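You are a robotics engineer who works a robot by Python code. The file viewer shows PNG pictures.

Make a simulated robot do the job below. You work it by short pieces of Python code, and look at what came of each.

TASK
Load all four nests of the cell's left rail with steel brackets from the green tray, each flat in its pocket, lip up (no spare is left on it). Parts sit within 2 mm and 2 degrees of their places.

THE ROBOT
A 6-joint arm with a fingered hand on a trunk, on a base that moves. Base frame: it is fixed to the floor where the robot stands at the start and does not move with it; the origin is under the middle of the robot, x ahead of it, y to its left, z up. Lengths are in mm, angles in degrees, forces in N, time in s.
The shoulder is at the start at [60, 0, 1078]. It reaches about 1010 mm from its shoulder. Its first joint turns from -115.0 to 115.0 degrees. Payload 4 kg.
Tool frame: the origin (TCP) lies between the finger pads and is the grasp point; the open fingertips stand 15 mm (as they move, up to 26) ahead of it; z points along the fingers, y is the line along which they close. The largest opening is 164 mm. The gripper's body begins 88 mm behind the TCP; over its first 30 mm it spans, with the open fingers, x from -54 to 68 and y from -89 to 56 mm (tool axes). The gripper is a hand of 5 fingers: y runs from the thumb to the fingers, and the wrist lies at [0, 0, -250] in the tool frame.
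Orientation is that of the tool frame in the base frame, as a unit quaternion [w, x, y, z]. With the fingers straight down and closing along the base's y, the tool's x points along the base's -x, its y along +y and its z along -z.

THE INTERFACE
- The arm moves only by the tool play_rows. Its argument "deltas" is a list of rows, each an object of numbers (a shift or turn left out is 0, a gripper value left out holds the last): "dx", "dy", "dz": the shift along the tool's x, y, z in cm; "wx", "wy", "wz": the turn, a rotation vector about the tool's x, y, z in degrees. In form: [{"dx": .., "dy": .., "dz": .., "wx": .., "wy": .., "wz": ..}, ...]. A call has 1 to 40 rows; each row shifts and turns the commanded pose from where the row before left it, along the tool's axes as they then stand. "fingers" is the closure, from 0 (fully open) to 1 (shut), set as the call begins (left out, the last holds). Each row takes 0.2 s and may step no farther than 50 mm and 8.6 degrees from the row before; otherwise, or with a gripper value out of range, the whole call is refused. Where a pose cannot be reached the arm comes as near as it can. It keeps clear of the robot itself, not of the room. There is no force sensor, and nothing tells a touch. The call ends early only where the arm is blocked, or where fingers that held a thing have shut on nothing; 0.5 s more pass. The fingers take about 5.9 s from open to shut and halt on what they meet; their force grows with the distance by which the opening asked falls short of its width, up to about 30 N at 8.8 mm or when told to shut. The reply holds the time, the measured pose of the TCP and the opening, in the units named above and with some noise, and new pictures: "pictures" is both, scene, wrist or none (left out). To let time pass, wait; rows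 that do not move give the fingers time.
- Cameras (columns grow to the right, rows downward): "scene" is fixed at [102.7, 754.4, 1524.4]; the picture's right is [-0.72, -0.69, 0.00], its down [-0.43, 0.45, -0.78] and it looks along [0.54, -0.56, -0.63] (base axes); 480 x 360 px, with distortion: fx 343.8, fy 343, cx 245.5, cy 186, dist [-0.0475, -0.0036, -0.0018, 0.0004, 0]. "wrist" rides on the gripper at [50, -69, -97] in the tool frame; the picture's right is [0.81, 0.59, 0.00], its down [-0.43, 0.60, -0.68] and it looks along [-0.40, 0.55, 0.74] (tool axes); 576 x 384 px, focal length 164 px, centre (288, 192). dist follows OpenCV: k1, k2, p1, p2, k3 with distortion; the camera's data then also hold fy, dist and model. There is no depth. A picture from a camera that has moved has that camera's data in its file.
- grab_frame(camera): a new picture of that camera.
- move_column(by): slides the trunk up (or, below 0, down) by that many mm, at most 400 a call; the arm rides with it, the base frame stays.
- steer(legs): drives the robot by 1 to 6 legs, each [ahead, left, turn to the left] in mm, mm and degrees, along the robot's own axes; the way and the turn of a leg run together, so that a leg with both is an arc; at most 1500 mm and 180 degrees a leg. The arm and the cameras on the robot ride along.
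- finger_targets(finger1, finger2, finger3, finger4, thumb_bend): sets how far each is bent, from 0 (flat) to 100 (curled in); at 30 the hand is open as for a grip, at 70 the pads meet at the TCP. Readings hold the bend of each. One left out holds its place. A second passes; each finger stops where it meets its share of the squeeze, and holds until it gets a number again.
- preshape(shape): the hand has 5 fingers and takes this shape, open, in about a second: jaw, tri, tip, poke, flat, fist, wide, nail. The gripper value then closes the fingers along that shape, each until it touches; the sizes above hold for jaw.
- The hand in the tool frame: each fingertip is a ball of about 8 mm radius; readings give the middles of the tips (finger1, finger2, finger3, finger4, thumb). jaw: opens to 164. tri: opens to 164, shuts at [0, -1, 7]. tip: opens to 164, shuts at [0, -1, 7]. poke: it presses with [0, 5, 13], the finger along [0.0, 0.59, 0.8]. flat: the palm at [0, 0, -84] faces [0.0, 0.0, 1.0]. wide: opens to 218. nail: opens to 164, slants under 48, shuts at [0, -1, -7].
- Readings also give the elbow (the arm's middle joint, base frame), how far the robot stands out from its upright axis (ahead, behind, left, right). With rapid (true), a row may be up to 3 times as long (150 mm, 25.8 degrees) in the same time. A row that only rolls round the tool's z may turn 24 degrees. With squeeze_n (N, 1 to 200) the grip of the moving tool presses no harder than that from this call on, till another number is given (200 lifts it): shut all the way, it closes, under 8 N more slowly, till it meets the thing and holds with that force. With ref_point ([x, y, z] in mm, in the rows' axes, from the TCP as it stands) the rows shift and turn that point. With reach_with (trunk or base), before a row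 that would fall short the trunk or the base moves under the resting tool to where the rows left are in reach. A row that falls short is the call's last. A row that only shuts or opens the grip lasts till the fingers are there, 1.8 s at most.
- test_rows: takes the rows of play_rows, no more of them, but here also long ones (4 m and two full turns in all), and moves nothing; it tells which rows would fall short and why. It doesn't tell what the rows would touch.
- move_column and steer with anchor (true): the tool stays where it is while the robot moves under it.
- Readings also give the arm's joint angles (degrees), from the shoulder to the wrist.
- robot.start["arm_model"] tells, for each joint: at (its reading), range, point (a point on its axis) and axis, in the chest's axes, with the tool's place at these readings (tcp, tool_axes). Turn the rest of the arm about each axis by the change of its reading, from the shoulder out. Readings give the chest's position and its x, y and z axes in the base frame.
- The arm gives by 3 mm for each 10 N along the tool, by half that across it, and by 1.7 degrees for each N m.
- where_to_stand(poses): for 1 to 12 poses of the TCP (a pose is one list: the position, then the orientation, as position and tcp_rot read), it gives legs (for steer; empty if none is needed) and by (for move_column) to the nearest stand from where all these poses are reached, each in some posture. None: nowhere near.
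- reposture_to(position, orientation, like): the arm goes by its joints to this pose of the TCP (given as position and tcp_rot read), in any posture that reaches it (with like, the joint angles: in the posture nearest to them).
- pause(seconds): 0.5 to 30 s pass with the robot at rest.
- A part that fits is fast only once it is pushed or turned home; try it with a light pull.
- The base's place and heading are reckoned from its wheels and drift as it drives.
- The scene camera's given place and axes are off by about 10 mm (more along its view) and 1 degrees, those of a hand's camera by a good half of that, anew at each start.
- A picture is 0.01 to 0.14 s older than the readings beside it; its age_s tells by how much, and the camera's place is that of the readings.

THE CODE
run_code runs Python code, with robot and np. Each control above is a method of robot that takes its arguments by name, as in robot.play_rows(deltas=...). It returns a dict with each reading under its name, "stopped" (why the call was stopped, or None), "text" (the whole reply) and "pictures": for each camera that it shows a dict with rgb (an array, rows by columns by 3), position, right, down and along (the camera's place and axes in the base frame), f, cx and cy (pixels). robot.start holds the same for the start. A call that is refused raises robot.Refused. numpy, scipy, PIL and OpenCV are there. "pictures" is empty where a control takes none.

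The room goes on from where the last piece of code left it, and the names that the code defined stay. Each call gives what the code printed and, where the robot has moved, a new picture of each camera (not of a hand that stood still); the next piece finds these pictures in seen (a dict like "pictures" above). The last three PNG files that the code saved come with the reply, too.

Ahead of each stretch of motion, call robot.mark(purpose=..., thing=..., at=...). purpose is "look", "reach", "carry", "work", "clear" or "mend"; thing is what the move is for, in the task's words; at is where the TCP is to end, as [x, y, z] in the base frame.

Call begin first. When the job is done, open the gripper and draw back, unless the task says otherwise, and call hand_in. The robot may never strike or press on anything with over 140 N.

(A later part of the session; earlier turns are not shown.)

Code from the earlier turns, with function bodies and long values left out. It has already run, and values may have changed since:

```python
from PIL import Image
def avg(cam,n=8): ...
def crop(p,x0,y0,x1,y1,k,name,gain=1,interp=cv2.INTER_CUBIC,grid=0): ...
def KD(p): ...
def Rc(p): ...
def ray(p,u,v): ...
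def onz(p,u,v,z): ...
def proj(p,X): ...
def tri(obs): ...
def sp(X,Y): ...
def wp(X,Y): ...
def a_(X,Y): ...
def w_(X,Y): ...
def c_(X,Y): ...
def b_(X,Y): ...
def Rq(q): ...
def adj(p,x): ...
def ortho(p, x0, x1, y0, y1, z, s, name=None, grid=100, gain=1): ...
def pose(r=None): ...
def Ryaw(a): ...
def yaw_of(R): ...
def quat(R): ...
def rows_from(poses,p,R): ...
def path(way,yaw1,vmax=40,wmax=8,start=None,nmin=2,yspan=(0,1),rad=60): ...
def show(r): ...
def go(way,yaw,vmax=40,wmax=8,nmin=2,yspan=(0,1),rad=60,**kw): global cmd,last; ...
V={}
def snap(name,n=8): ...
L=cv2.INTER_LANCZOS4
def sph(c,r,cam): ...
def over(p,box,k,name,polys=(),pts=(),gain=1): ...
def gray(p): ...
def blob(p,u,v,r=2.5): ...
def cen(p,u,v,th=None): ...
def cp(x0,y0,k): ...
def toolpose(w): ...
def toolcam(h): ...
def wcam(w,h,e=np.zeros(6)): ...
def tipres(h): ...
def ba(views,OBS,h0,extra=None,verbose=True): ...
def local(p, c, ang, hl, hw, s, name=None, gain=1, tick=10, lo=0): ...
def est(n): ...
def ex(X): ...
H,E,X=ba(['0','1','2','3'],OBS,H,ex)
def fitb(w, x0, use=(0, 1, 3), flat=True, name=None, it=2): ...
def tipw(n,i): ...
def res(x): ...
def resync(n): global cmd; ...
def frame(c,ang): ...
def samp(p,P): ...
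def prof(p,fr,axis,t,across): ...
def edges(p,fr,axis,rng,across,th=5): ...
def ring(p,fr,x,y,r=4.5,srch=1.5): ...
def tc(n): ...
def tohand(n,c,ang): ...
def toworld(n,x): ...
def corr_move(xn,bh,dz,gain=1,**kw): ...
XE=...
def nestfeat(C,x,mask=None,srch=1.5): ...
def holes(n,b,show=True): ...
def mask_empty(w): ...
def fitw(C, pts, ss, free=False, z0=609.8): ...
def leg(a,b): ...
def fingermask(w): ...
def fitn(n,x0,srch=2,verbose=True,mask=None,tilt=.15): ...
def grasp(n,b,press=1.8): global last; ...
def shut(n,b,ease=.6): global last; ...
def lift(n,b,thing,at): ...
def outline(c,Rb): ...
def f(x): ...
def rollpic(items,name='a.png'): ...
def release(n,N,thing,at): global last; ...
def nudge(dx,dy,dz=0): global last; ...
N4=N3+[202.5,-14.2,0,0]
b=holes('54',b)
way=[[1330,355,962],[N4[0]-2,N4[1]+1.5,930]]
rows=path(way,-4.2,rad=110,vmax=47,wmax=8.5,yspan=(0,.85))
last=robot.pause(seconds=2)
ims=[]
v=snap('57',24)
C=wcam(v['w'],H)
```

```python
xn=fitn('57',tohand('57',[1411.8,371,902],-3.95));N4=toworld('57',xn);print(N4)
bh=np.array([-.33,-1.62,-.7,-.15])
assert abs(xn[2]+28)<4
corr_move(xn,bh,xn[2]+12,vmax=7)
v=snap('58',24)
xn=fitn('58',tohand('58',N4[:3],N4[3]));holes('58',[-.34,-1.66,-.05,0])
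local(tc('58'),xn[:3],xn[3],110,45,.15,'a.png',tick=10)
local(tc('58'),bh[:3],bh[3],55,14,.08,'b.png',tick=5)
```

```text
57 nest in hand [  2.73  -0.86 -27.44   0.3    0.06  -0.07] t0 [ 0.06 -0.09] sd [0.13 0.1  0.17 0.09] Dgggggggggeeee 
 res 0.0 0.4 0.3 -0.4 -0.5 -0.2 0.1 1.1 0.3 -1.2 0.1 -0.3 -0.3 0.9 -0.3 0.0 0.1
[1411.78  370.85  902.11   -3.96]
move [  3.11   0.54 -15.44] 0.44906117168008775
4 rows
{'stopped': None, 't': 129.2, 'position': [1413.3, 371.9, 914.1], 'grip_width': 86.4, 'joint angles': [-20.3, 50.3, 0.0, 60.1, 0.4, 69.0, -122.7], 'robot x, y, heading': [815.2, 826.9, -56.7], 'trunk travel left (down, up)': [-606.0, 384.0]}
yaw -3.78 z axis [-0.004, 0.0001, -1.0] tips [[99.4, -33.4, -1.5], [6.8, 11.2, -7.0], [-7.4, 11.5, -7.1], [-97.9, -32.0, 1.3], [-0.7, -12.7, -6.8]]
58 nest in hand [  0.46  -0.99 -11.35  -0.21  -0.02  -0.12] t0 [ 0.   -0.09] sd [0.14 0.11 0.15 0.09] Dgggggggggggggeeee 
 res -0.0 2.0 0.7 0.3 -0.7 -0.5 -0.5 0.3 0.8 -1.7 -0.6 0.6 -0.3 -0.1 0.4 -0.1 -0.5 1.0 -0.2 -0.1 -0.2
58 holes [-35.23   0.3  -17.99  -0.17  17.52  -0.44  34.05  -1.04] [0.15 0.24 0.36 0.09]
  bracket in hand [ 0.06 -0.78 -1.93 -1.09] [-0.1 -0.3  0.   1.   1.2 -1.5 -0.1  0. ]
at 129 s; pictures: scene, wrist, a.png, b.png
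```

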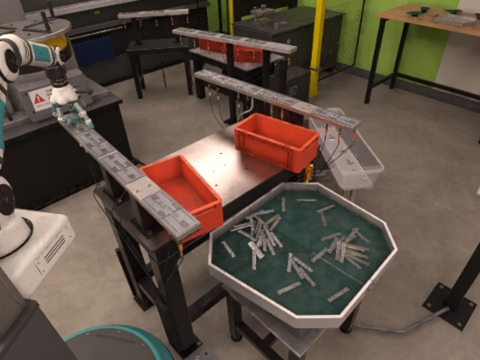

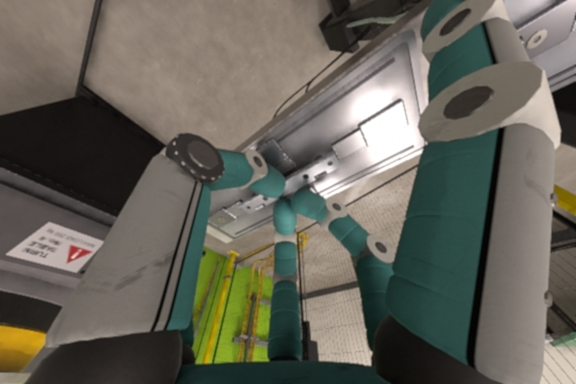

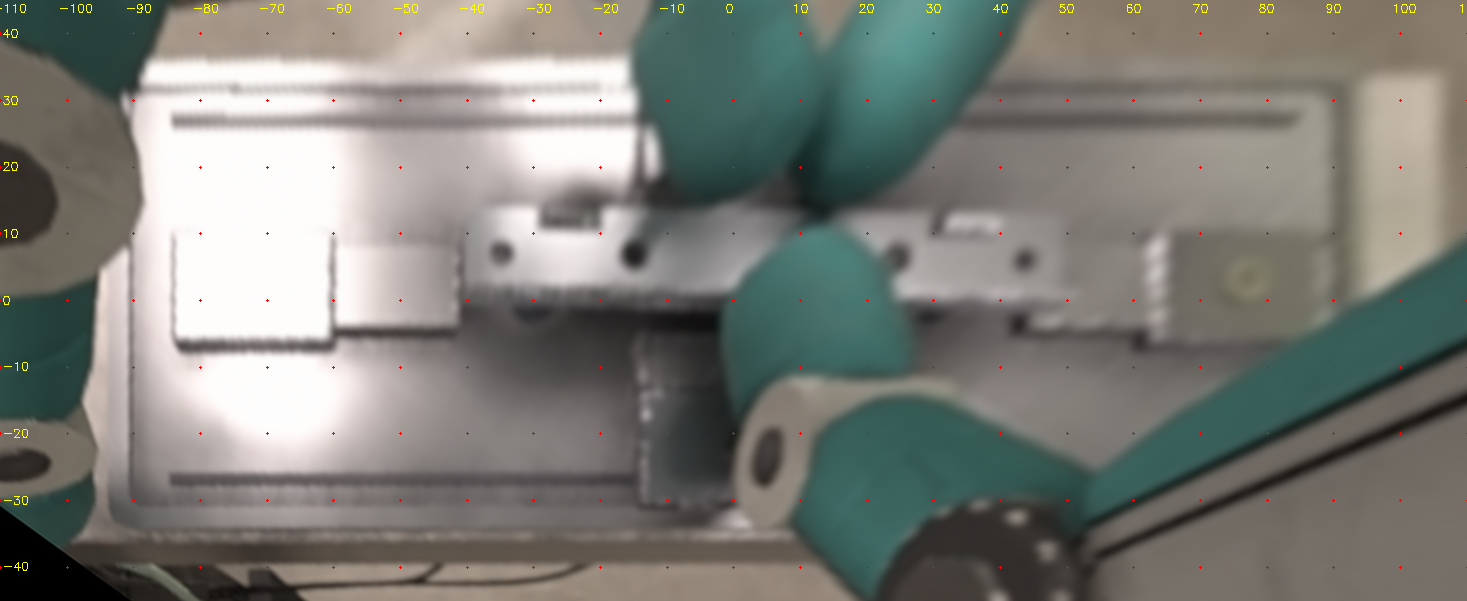

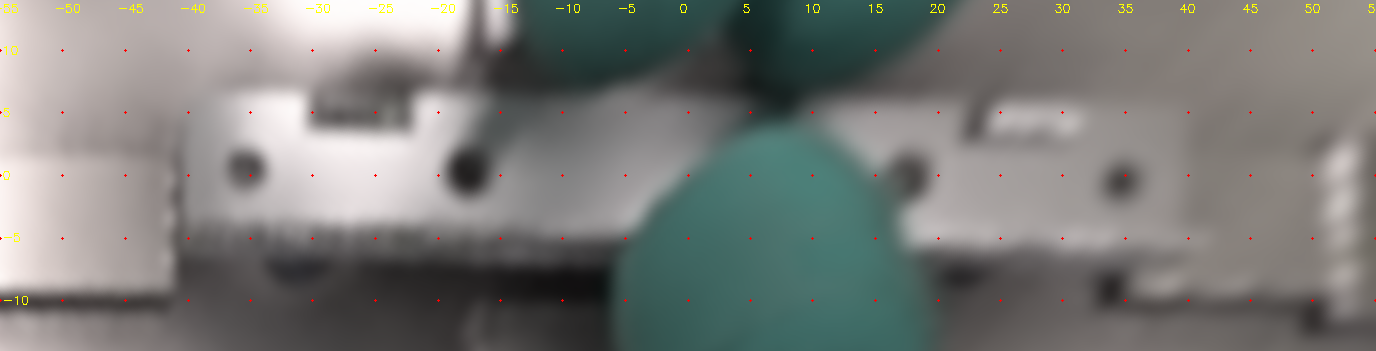

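```python
corr_move(xn,bh+[0,.25,0,0],-6.2,vmax=3.5)
n='59';v=snap(n,24)
xn=fitn(n,tohand(n,N4[:3],N4[3]))
print(holes(n,bh))
crop(v['w'],200,90,420,250,7,'a.png',grid=20,interp=L)
local(tc(n),xn[:3]+[0,0,1.5],xn[3],55,14,.08,'b.png',tick=5)
```

```text
move [ 0.82  0.33 -6.2 ] -0.06106648279645388
2 rows
{'stopped': None, 't': 130.0, 'position': [1412.7, 371.5, 907.8], 'grip_width': 86.8, 'joint angles': [-20.4, 50.4, 0.0, 60.7, 0.5, 68.1, -122.6], 'robot x, y, heading': [815.2, 826.9, -56.7], 'trunk travel left (down, up)': [-606.0, 384.0]}
yaw -3.78 z axis [-0.0001, -0.002, -1.0] tips [[99.7, -32.6, -0.7], [6.8, 11.2, -7.0], [-7.4, 11.5, -7.1], [-99.1, -32.3, 1.9], [-0.7, -12.7, -6.8]]
59 nest in hand [ 0.58 -1.29 -5.96 -0.25  0.18 -0.  ] t0 [0.15 0.14] sd [0.17 0.11 0.16 0.11] Dgggggggggggggeeee 
 res -0.4 0.8 0.6 0.3 -1.7 -0.3 -0.3 1.1 0.4 -1.8 -0.1 -0.1 -0.6 0.1 0.8 -1.2 0.1 1.0 0.5 0.2 -0.9
59 holes [-35.33   0.28 -17.72   0.11  17.72  -0.08  35.09  -0.23] [0.05 0.23 0.25 0.1 ]
  bracket in hand [-0.2  -1.29 -1.16 -0.56] [-0.1 -0.1  0.1  0.2  0.6 -0.4 -0.1  0.1]
[-0.2  -1.29 -1.16 -0.56]
at 130 s; pictures: scene, wrist, a.png, b.png
```

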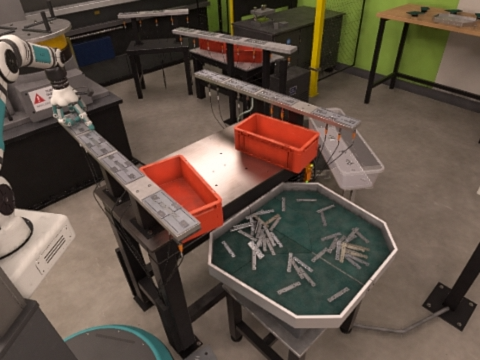

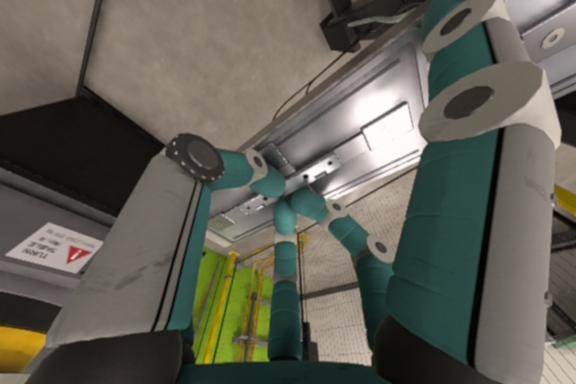

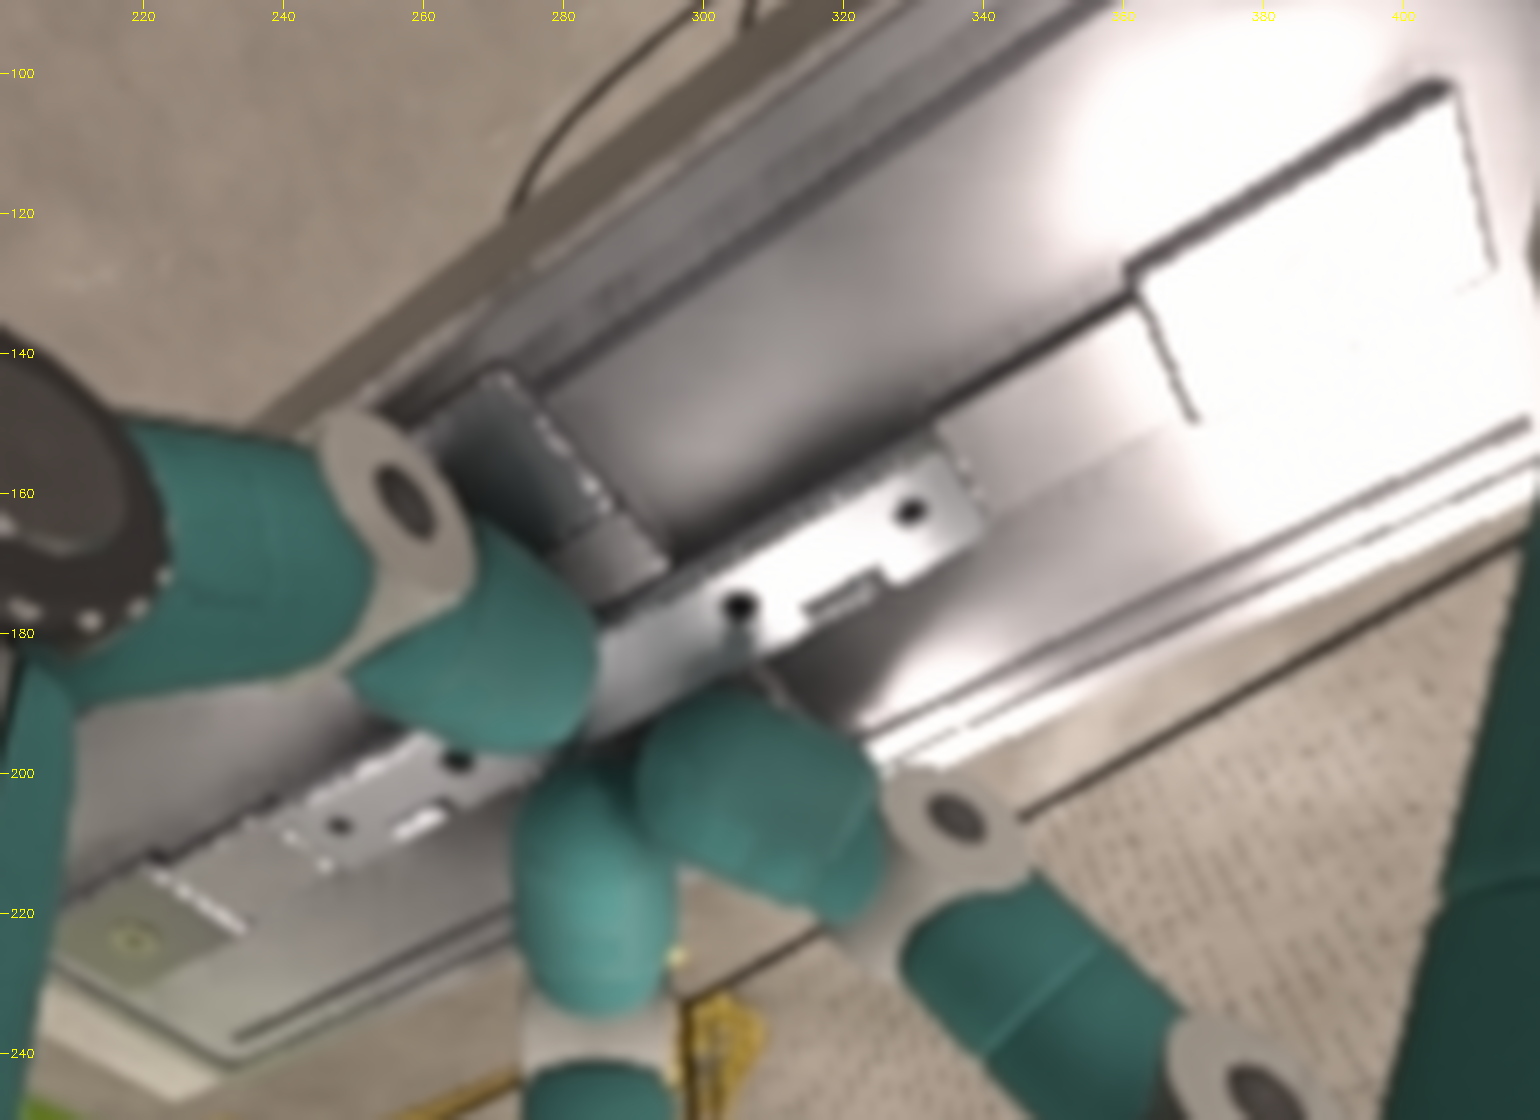

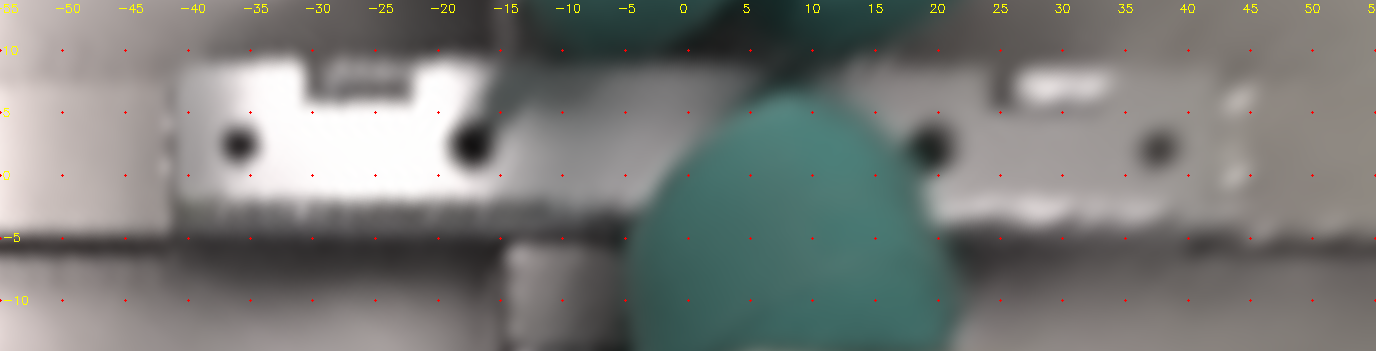

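```python
for n in ['57','58','59']:
    if n in V:
        print(n,est(n)[0],V[n]['cmd'],tohand(n,N4[:3],N4[3]))
        x=fitn(n,tohand(n,N4[:3],N4[3]));print(toworld(n,x) if True else '')
```

```text
57 [1409.17  371.93  929.55] (array([1407.73,  372.49,  930.  ]), -4.2) [  2.73  -0.86 -27.44   0.3 ]
57 nest in hand [  2.71  -0.88 -27.42   0.29   0.07  -0.07] t0 [ 0.06 -0.09] sd [0.13 0.1  0.17 0.09] Dgggggggggeeee 
 res 0.0 0.5 0.2 -0.5 -0.5 -0.2 0.1 0.9 0.5 -1.3 0.0 -0.3 -0.3 1.0 -0.3 0.0 0.1
[1411.77  370.83  902.13   -3.97]
58 [1411.13  371.69  913.62] (array([1410.84,  373.03,  914.56]), np.float64(-3.7509388283199123)) [  0.73  -0.8  -11.51  -0.18]
58 nest in hand [  0.46  -0.99 -11.35  -0.21  -0.02  -0.12] t0 [ 0.   -0.09] sd [0.14 0.11 0.15 0.09] Dgggggggggggggeeee 
 res -0.0 2.0 0.7 0.3 -0.7 -0.5 -0.5 0.3 0.8 -1.7 -0.6 0.6 -0.3 -0.1 0.4 -0.1 -0.5 1.0 -0.2 -0.1 -0.2
[1411.51  370.67  902.27   -4.  ]
59 [1410.72  372.3   907.94] (array([1411.65,  373.36,  908.36]), np.float64(-3.812005311116366)) [ 1.15 -1.36 -5.84 -0.16]
59 nest in hand [ 0.58 -1.29 -5.96 -0.25  0.18 -0.  ] t0 [0.15 0.14] sd [0.17 0.11 0.16 0.11] Dgggggggggggggeeee 
 res -0.4 0.8 0.6 0.3 -1.7 -0.3 -0.3 1.1 0.4 -1.8 -0.1 -0.1 -0.6 0.1 0.8 -1.2 0.1 1.0 0.5 0.2 -0.9
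[1411.22  370.95  901.98   -4.05]
at 130 s; pictures: none, as the robot has not moved
```

```python
nudge(0.5,-0.1,-1.5)
n='60';v=snap(n,24)
print(est(n)[0],tohand(n,N4[:3],N4[3]))
xn=fitn(n,tohand(n,N4[:3],N4[3]))
print(holes(n,bh))
crop(v['w'],200,90,420,250,7,'a.png',grid=20,interp=L)
local(tc(n),xn[:3]+[0,0,3.3],xn[3],55,14,.08,'b.png',tick=5)
```

```text
130.7 [1412.3, 371.5, 906.8]
[1411.39  371.81  908.19] [ 0.45 -0.92 -6.08 -0.17]
60 nest in hand [-0.28 -0.79 -4.93 -0.27  0.08 -0.03] t0 [0.1  0.01] sd [0.14 0.11 0.14 0.09] ADgggggggggggggeeee 
 res -2.9 4.4 -0.1 -0.0 0.7 0.4 -1.6 -0.9 -0.2 0.2 0.2 -1.8 -0.2 -0.2 0.1 0.1 0.7 0.5 0.1 1.2 -0.2 -0.1 -0.2
60 holes [-35.32   0.32 -17.75   0.17  17.67  -0.02  35.04  -0.27] [0.06 0.22 0.25 0.09]
  bracket in hand [-0.19 -1.24 -1.23 -0.63] [ 0.  -0.  -0.1  0.1  0.4 -0.6 -0.1  0.1]
[-0.19 -1.24 -1.23 -0.63]
at 131 s; pictures: scene, wrist, a.png, b.png
```

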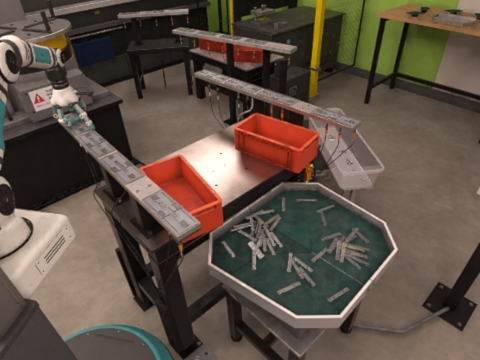

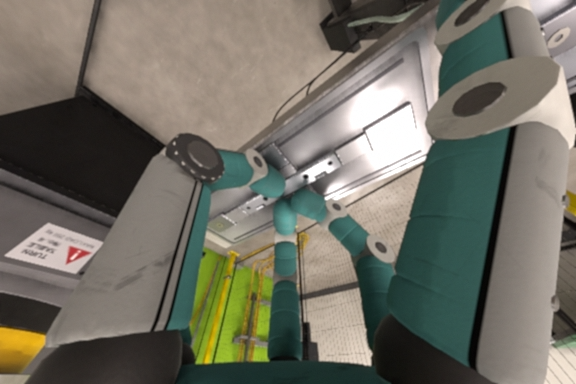

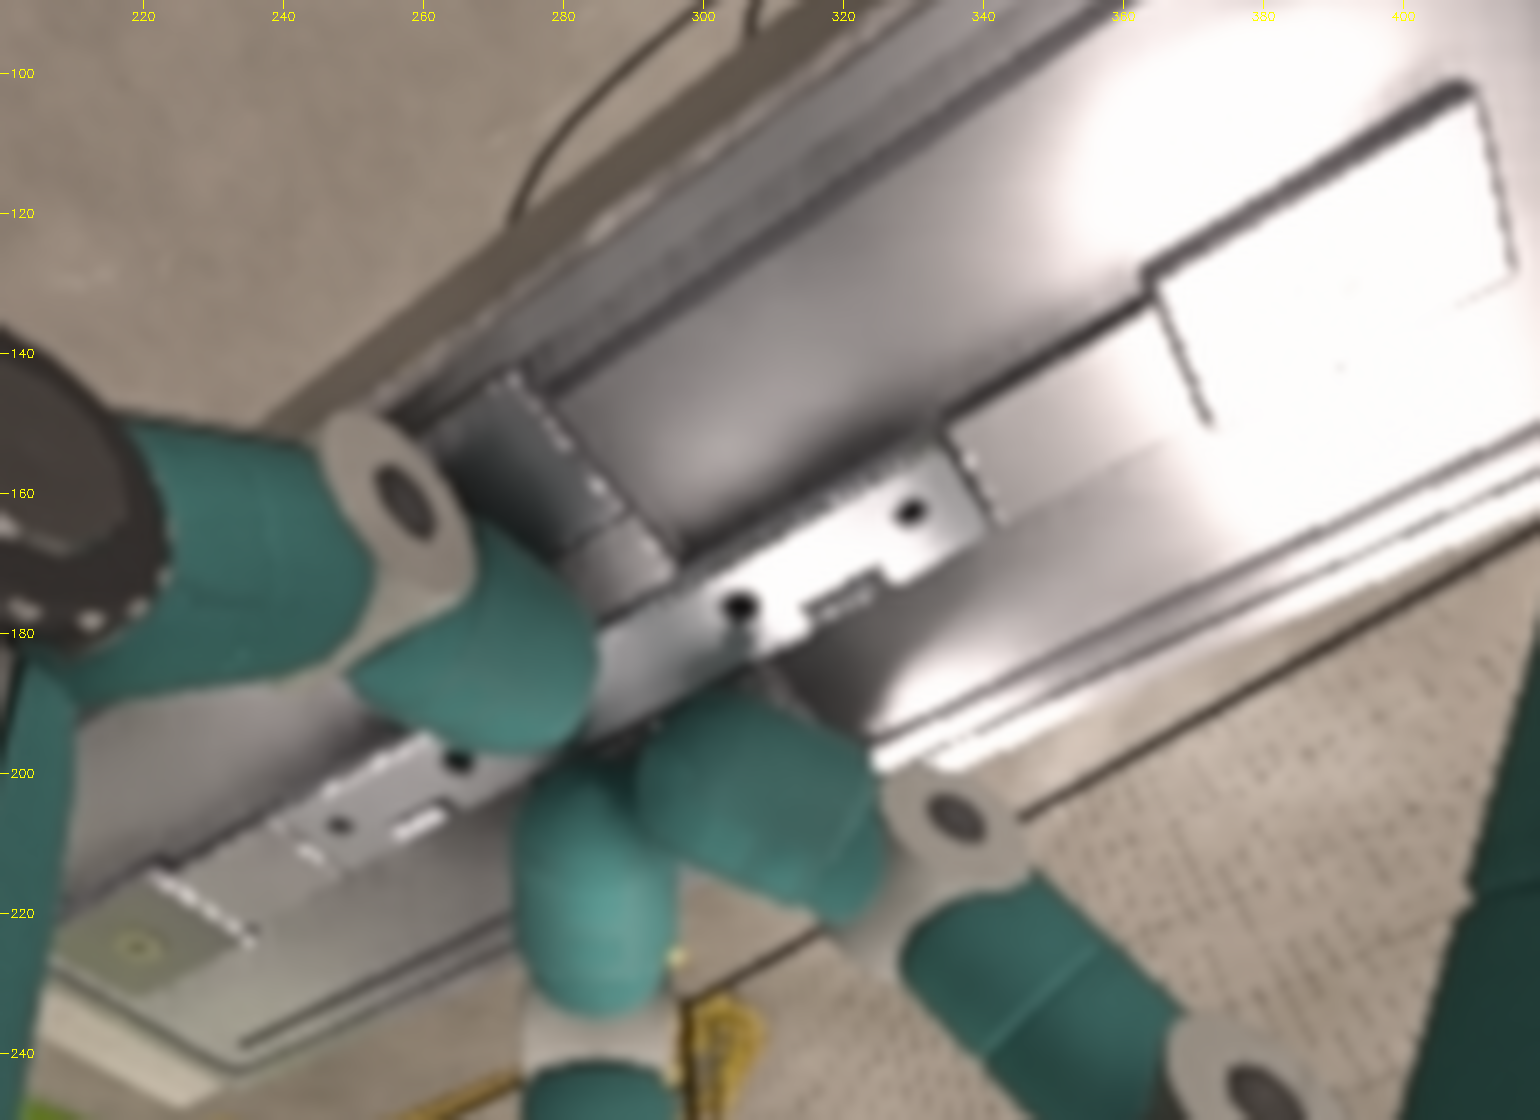

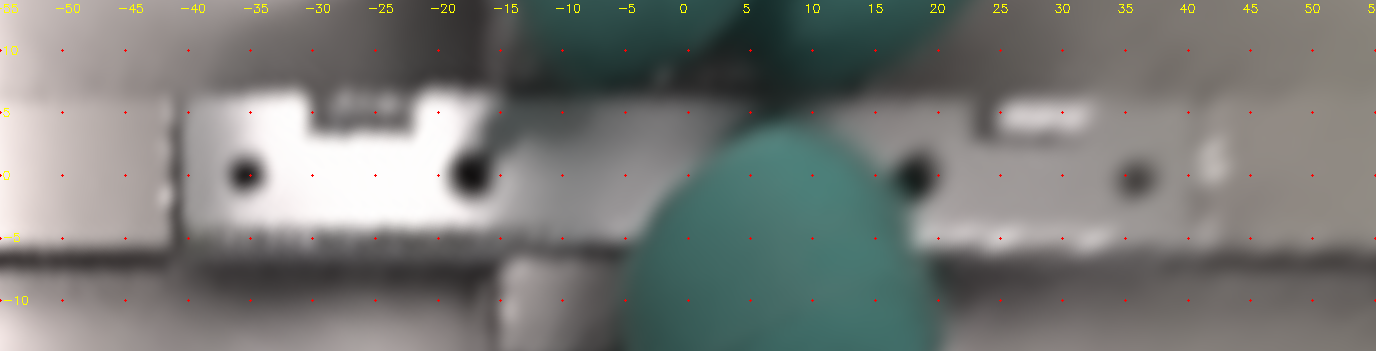

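```python
nudge(0.0,0.35,-0.8)
n='61';v=snap(n,24)
print(est(n)[0],tohand(n,N4[:3],N4[3]))
xn=fitn(n,xn+[0,-.4,.6,0])
print(holes(n,bh))
crop(v['w'],200,90,420,250,7,'a.png',grid=20,interp=L)
local(tc(n),xn[:3]+[0,0,3.3],xn[3],55,14,.08,'b.png',tick=5)
```

```text
131.4 [1412.8, 371.8, 906.6]
[1411.9   372.27  906.9 ] [-0.02 -1.43 -4.8  -0.14]
61 nest in hand [-0.79 -1.1  -4.64 -0.2  -0.03 -0.02] t0 [-0.02 -0.02] sd [0.16 0.12 0.15 0.1 ] ADgggggggggggggeeee 
 res -3.6 4.9 -0.6 0.6 0.4 0.4 -1.6 -1.0 -0.3 0.6 0.2 -2.1 -0.5 -0.2 0.0 -0.0 0.6 1.0 0.2 1.4 0.1 -0.1 0.0
61 holes [-35.28   0.63 -17.66   0.35  17.73   0.08  35.11  -0.11] [0.08 0.24 0.28 0.08]
  bracket in hand [-0.15 -1.03 -1.19 -0.74] [-0.2 -0.1  0.5  0.4  0.5 -0.3 -0.2  0. ]
[-0.15 -1.03 -1.19 -0.74]
at 131 s; pictures: scene, wrist, a.png, b.png
```

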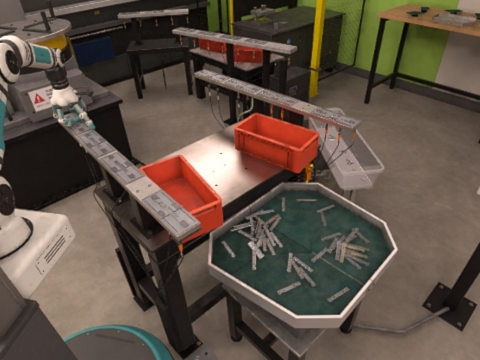

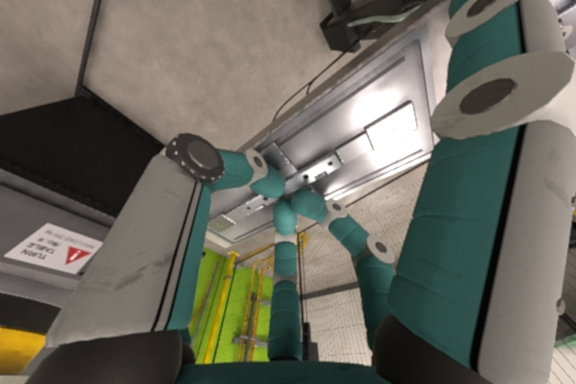

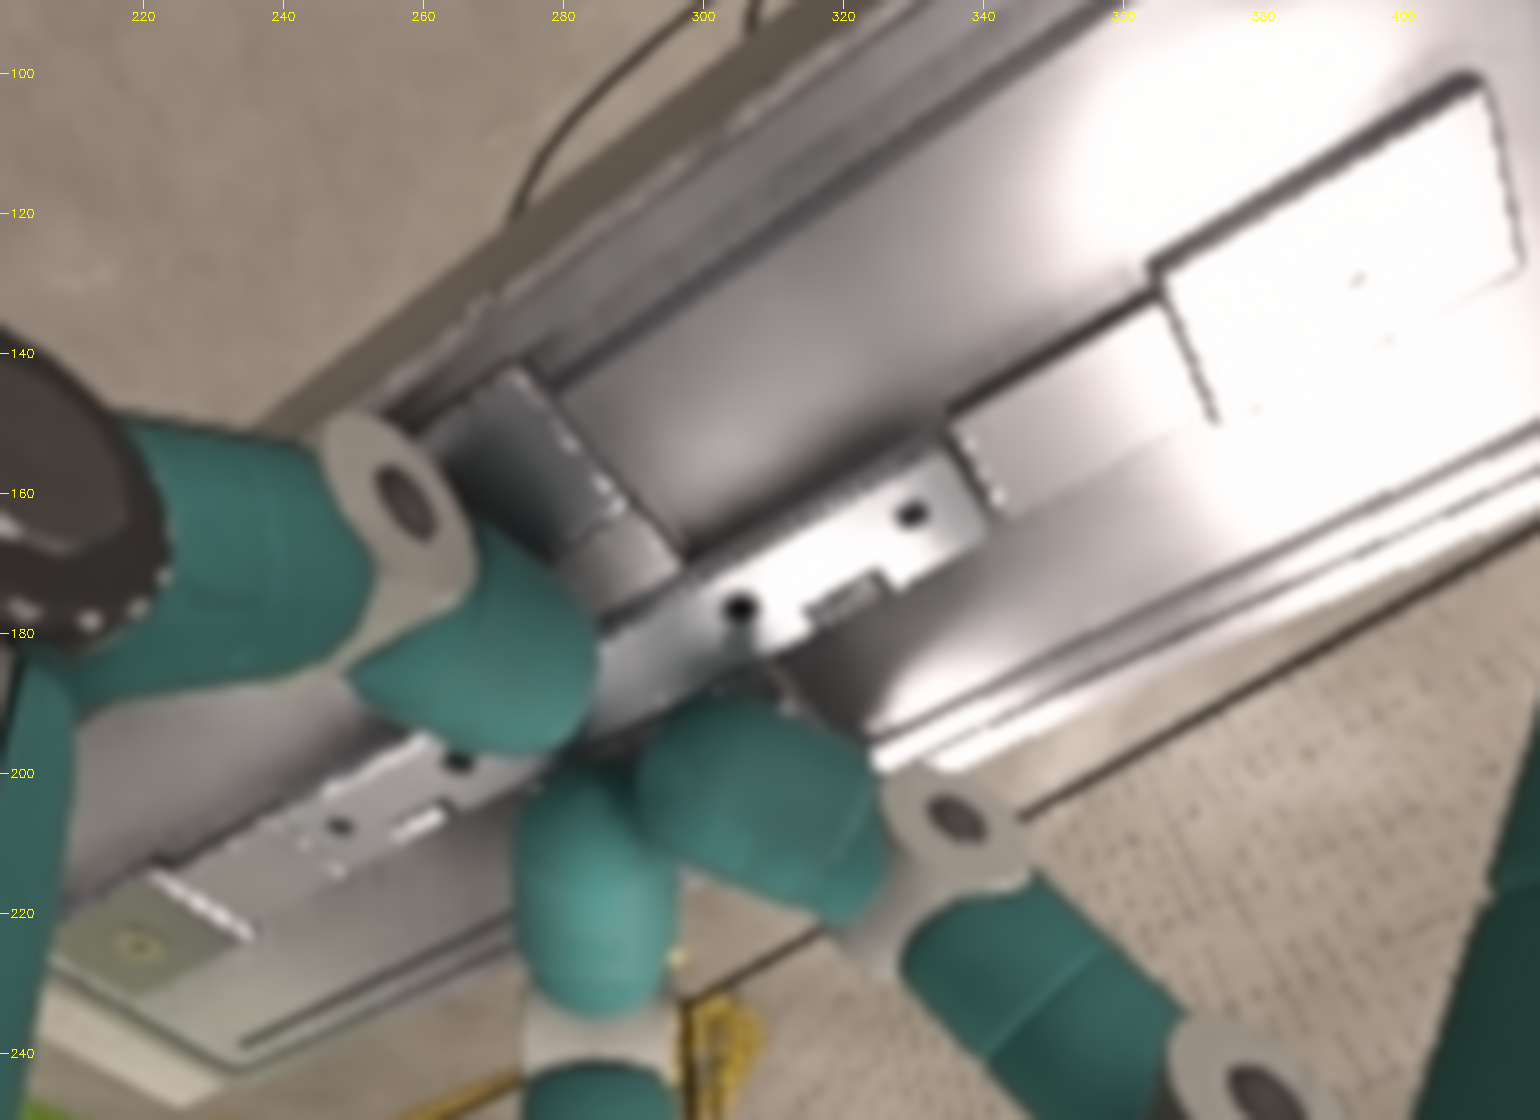

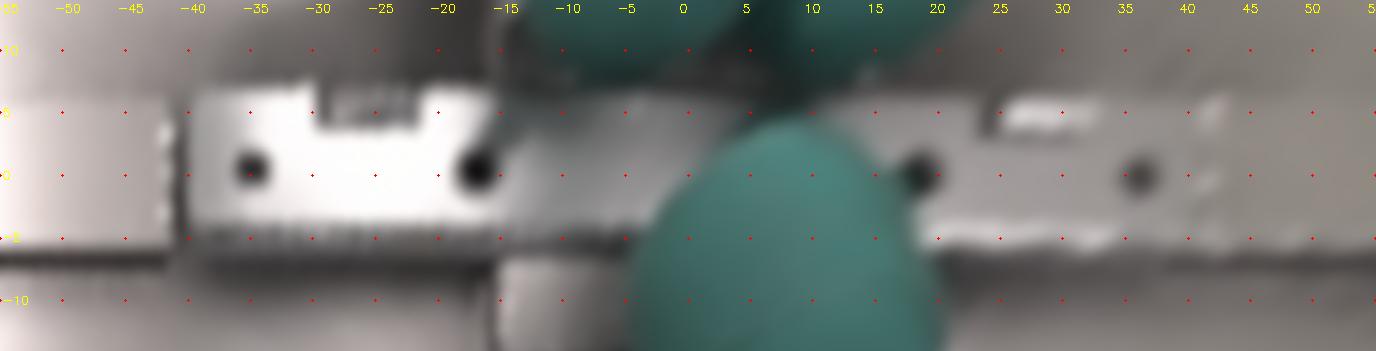

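```python
_nestfeat0=nestfeat
def nestfeat(C,x,mask=None,srch=1.5):
    return [k for k in _nestfeat0(C,x,mask,srch) if k[0][0]!='A']
for n,x0 in [('59',[.58,-1.29,-5.96,-.25]),('60',[-.28,-.79,-4.93,-.27]),('61',[-.79,-1.1,-4.64,-.2])]:
    x=fitn(n,x0)
nestfeat=_nestfeat0
print([k for k in V.keys()])
print(XE)
```

```text
59 nest in hand [ 0.49 -1.32 -5.91 -0.22  0.17  0.02] t0 [0.15 0.14] sd [0.17 0.12 0.16 0.11] Dgggggggggggggeee 
 res -0.2 0.7 0.8 0.4 -1.6 -0.3 0.0 1.1 0.4 -1.9 -0.3 -0.3 -0.6 0.0 0.7 -0.8 0.5 0.7 0.1 -0.8
60 nest in hand [-0.18 -0.77 -4.98 -0.23  0.13 -0.02] t0 [0.1  0.01] sd [0.13 0.11 0.14 0.09] Dgggggggggggggeeee 
 res -0.2 -0.1 1.1 0.4 -1.3 -0.9 -0.3 0.7 0.3 -1.7 -0.0 -0.1 0.2 0.2 0.5 0.0 -0.4 0.8 -0.3 0.2 -0.2
61 nest in hand [-0.66 -1.06 -4.73 -0.17  0.01 -0.01] t0 [-0.02 -0.02] sd [0.14 0.12 0.16 0.1 ] Dgggggggggggggeeee 
 res -0.6 0.6 0.7 0.7 -1.6 -1.0 -0.3 1.1 0.4 -1.6 -0.3 -0.0 -0.1 0.2 0.5 0.3 -0.6 0.7 0.1 0.2 0.0
['0', '1', '2', '3', '4', '5', '6', '7', '8', '9', '10', '11', '12', '13', '14', '15', '16', '17', '18', '19', '20', '21', '22', '23a', '23b', '24', '25', '26', '27', '28', '29', '30', '31', '32', '33', '34a', '34b', '35', '36', '37', '38', '39', '40', '41a', '41b', '42', '43', '44', '45', '46', '47', '47b', '47c', '47d', '48', '49', '50', '51', '52', '53a', '53b', '53c', '54', '55', '56', '57', '58', '59', '60', '61']
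[('e', -41.45, 0, 2.9, (-4, 2), -1), ('e', -84.6, -26.9, 0, (-27.1, -26.7), -1), ('e', -84.6, 26.9, 0, (26.7, 27.1), -1), ('e', 84.4, 26.9, 0, (26.7, 27.1), 1)]
at 131 s; pictures: none, as the robot has not moved
```

```python
nudge(-0.3,0,-0.3)
n='62';v=snap(n,24)
def nestfeat(C,x,mask=None,srch=1.5):
    return [k for k in _nestfeat0(C,x,mask,srch) if k[0][0]!='A']
xn=fitn(n,[-.4,-1.06,-4.5,-.2])
nestfeat=_nestfeat0
print(holes(n,bh))
crop(v['w'],200,90,420,250,7,'a.png',grid=20,interp=L)
local(tc(n),xn[:3]+[0,0,3.3],xn[3],55,14,.08,'b.png',tick=5)
```

```text
132.1 [1413.3, 371.4, 906.3]
62 nest in hand [-0.73 -1.13 -4.71 -0.19  0.   -0.  ] t0 [-0.01 -0.02] sd [0.14 0.12 0.15 0.1 ] Dgggggggggggggeeee 
 res -0.6 0.6 0.7 0.7 -1.3 -1.0 -0.3 0.8 0.7 -1.6 -0.6 0.0 -0.4 0.3 0.6 0.5 -0.6 0.4 0.1 0.1 0.1
62 holes [-35.28   0.64 -17.67   0.36  17.73   0.08  35.12  -0.1 ] [0.08 0.25 0.28 0.08]
  bracket in hand [-0.15 -1.02 -1.19 -0.74] [-0.2 -0.2  0.5  0.5  0.6 -0.3 -0.2  0. ]
[-0.15 -1.02 -1.19 -0.74]
at 132 s; pictures: scene, wrist, a.png, b.png
```

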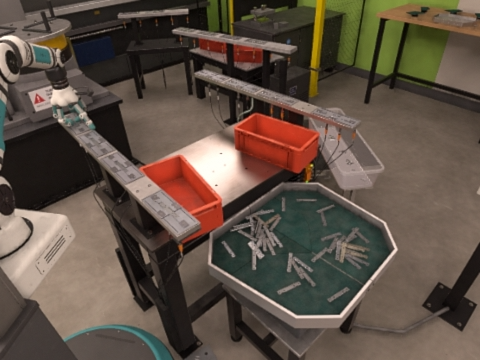

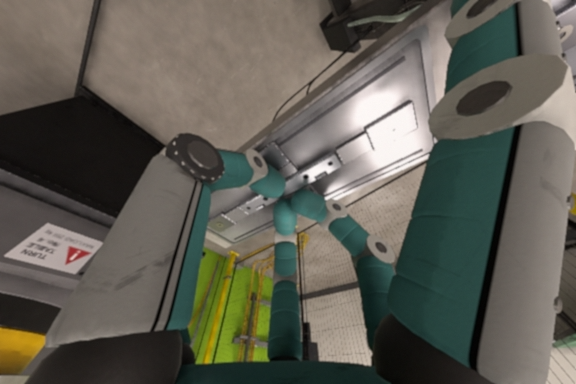

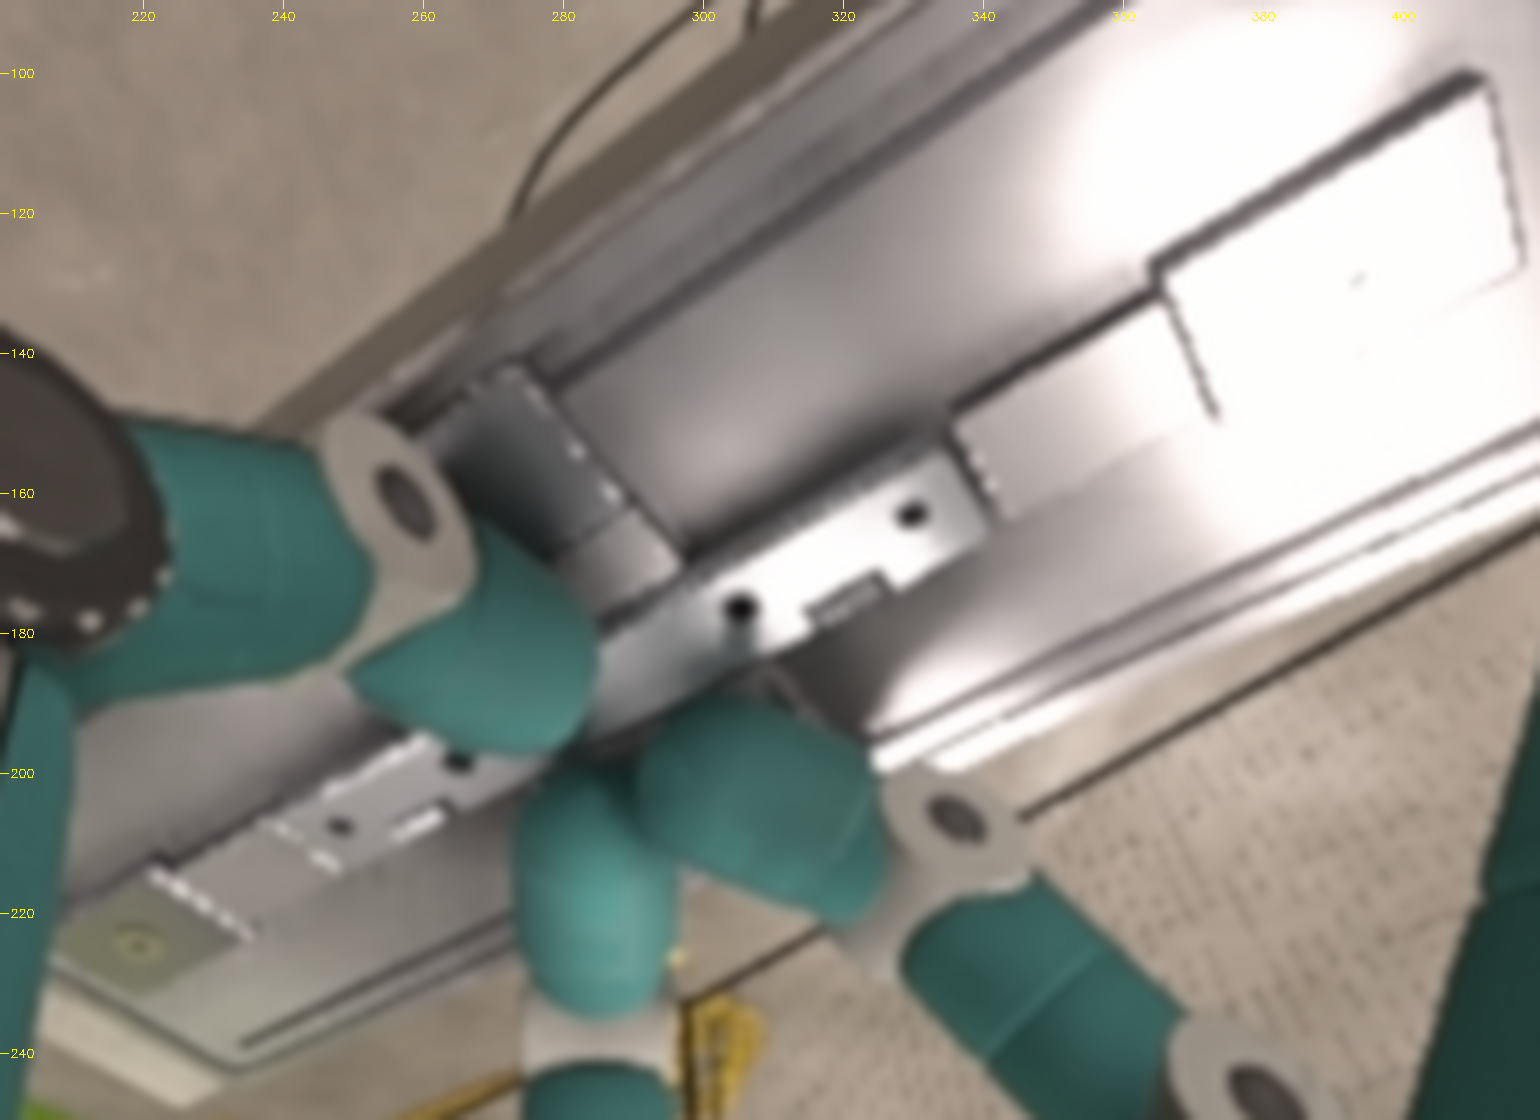

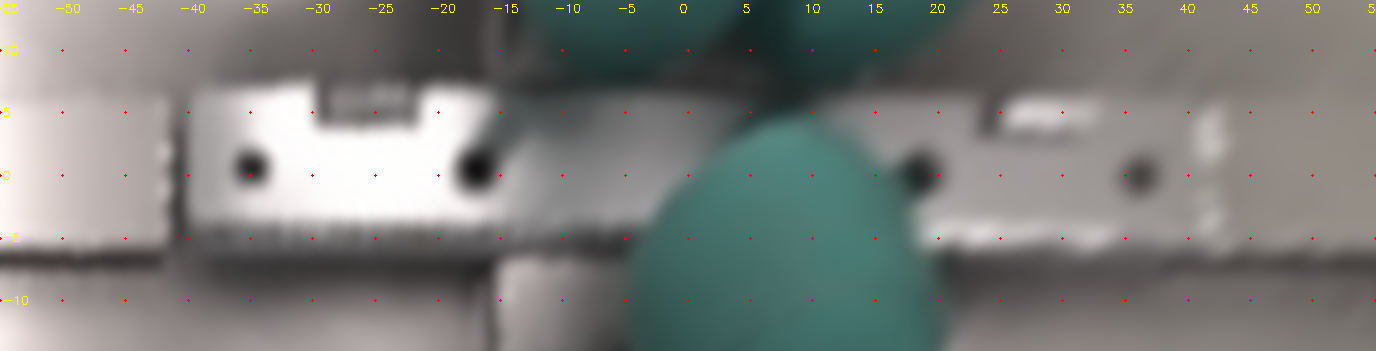

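```python
release('63',N4,'fourth steel bracket in the fourth nest',[1332,403,995])
```

```text
{'stopped': None, 't': 133.6, 'position': [1413.6, 371.5, 905.3], 'grip_width': 27.4, 'joint angles': [-20.5, 51.0, 0.0, 60.1, 0.4, 68.3, -122.5], 'robot x, y, heading': [815.2, 826.9, -56.7], 'trunk travel left (down, up)': [-606.0, 384.0]}
yaw -3.78 z axis [-0.0021, -0.0019, -1.0] tips [[107.1, -35.5, -6.0], [12.5, 16.5, -7.7], [-12.2, 16.8, -8.0], [-109.4, -34.5, -6.9], [0.1, -20.9, -8.0]]
63 nest in hand [-1.01 -1.55 -3.95 -0.21  0.07 -0.07] t0 [ 0.08 -0.07] sd [0.15 0.14 0.2  0.11] gggggggggggeee 
 res 0.9 0.8 -1.9 -0.6 0.0 1.2 -1.2 -0.3 -0.3 0.6 0.2 0.4 -0.2 -0.3 -0.0 0.0
63 holes [-34.96  -0.45 -16.74   0.71  18.46   0.51  36.02   0.52] [0.07 0.35 0.21 0.08]
  bracket in hand [-0.59 -1.66 -2.    0.57] [ 0.1  0.3 -0.5 -5.3 -0.  -0.8  0.1  0.3]
bracket minus nest [ 0.41 -0.11  1.95  0.79]
at 134 s; pictures: scene, wrist, a.png, b.png
```

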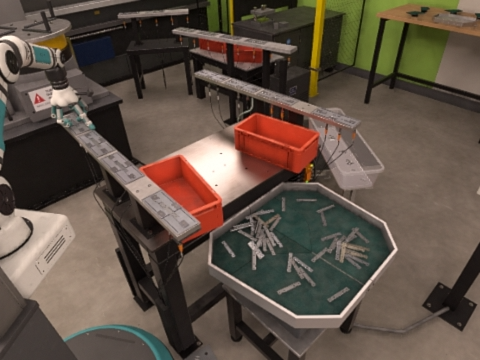

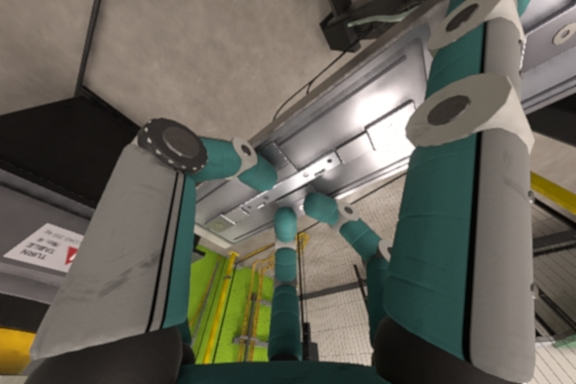

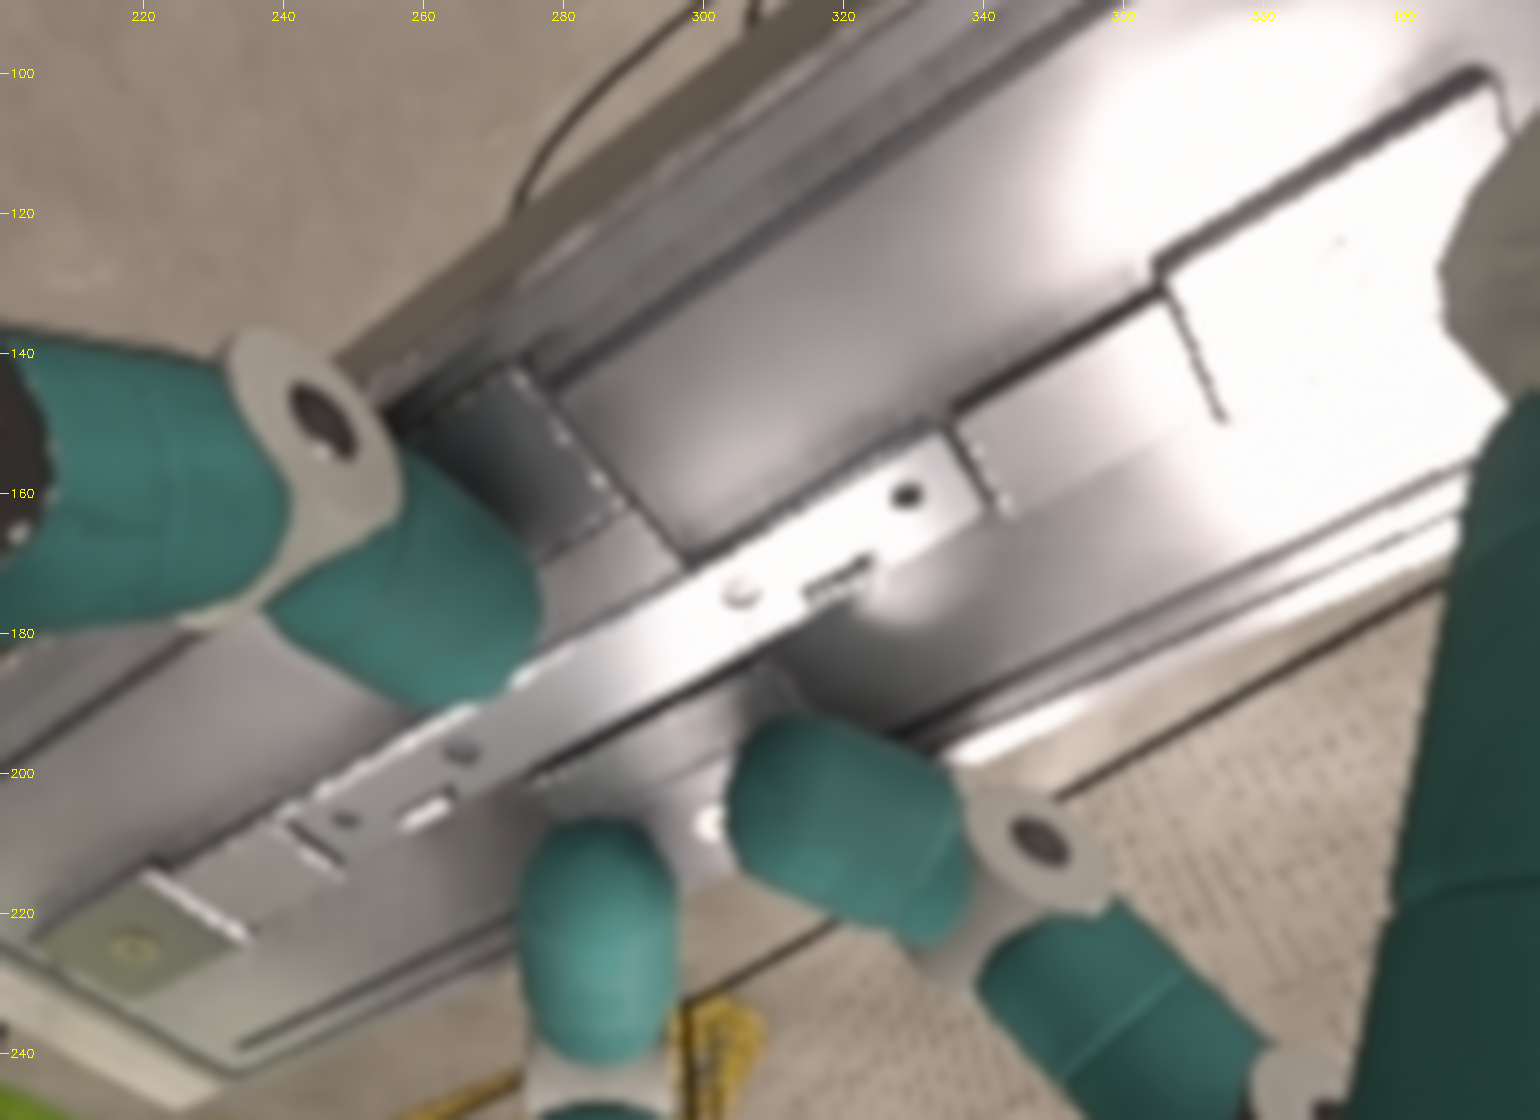

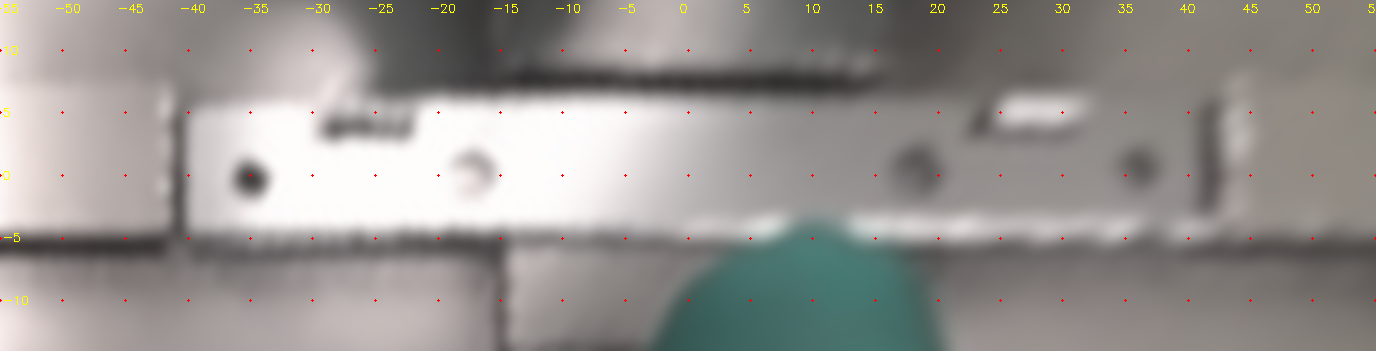

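```python
rel=[k for k in V if 24<V[k]['r'].get('grip_width',0)<31 and 900<V[k]['r']['position'][2]<910]
print(rel)
from PIL import Image
ims=[]
for k in rel:
    crop(V[k]['w'],225,130,365,230,6,'t.png',grid=200,interp=L);ims.append(np.array(Image.open('t.png').convert('RGB')))
while len(ims)%2: ims.append(ims[0]*0)
Image.fromarray(np.vstack([np.hstack(ims[i:i+2]) for i in range(0,len(ims),2)])).save('a.png')
```

```text
['63']
at 134 s; pictures: t.png, a.png
```

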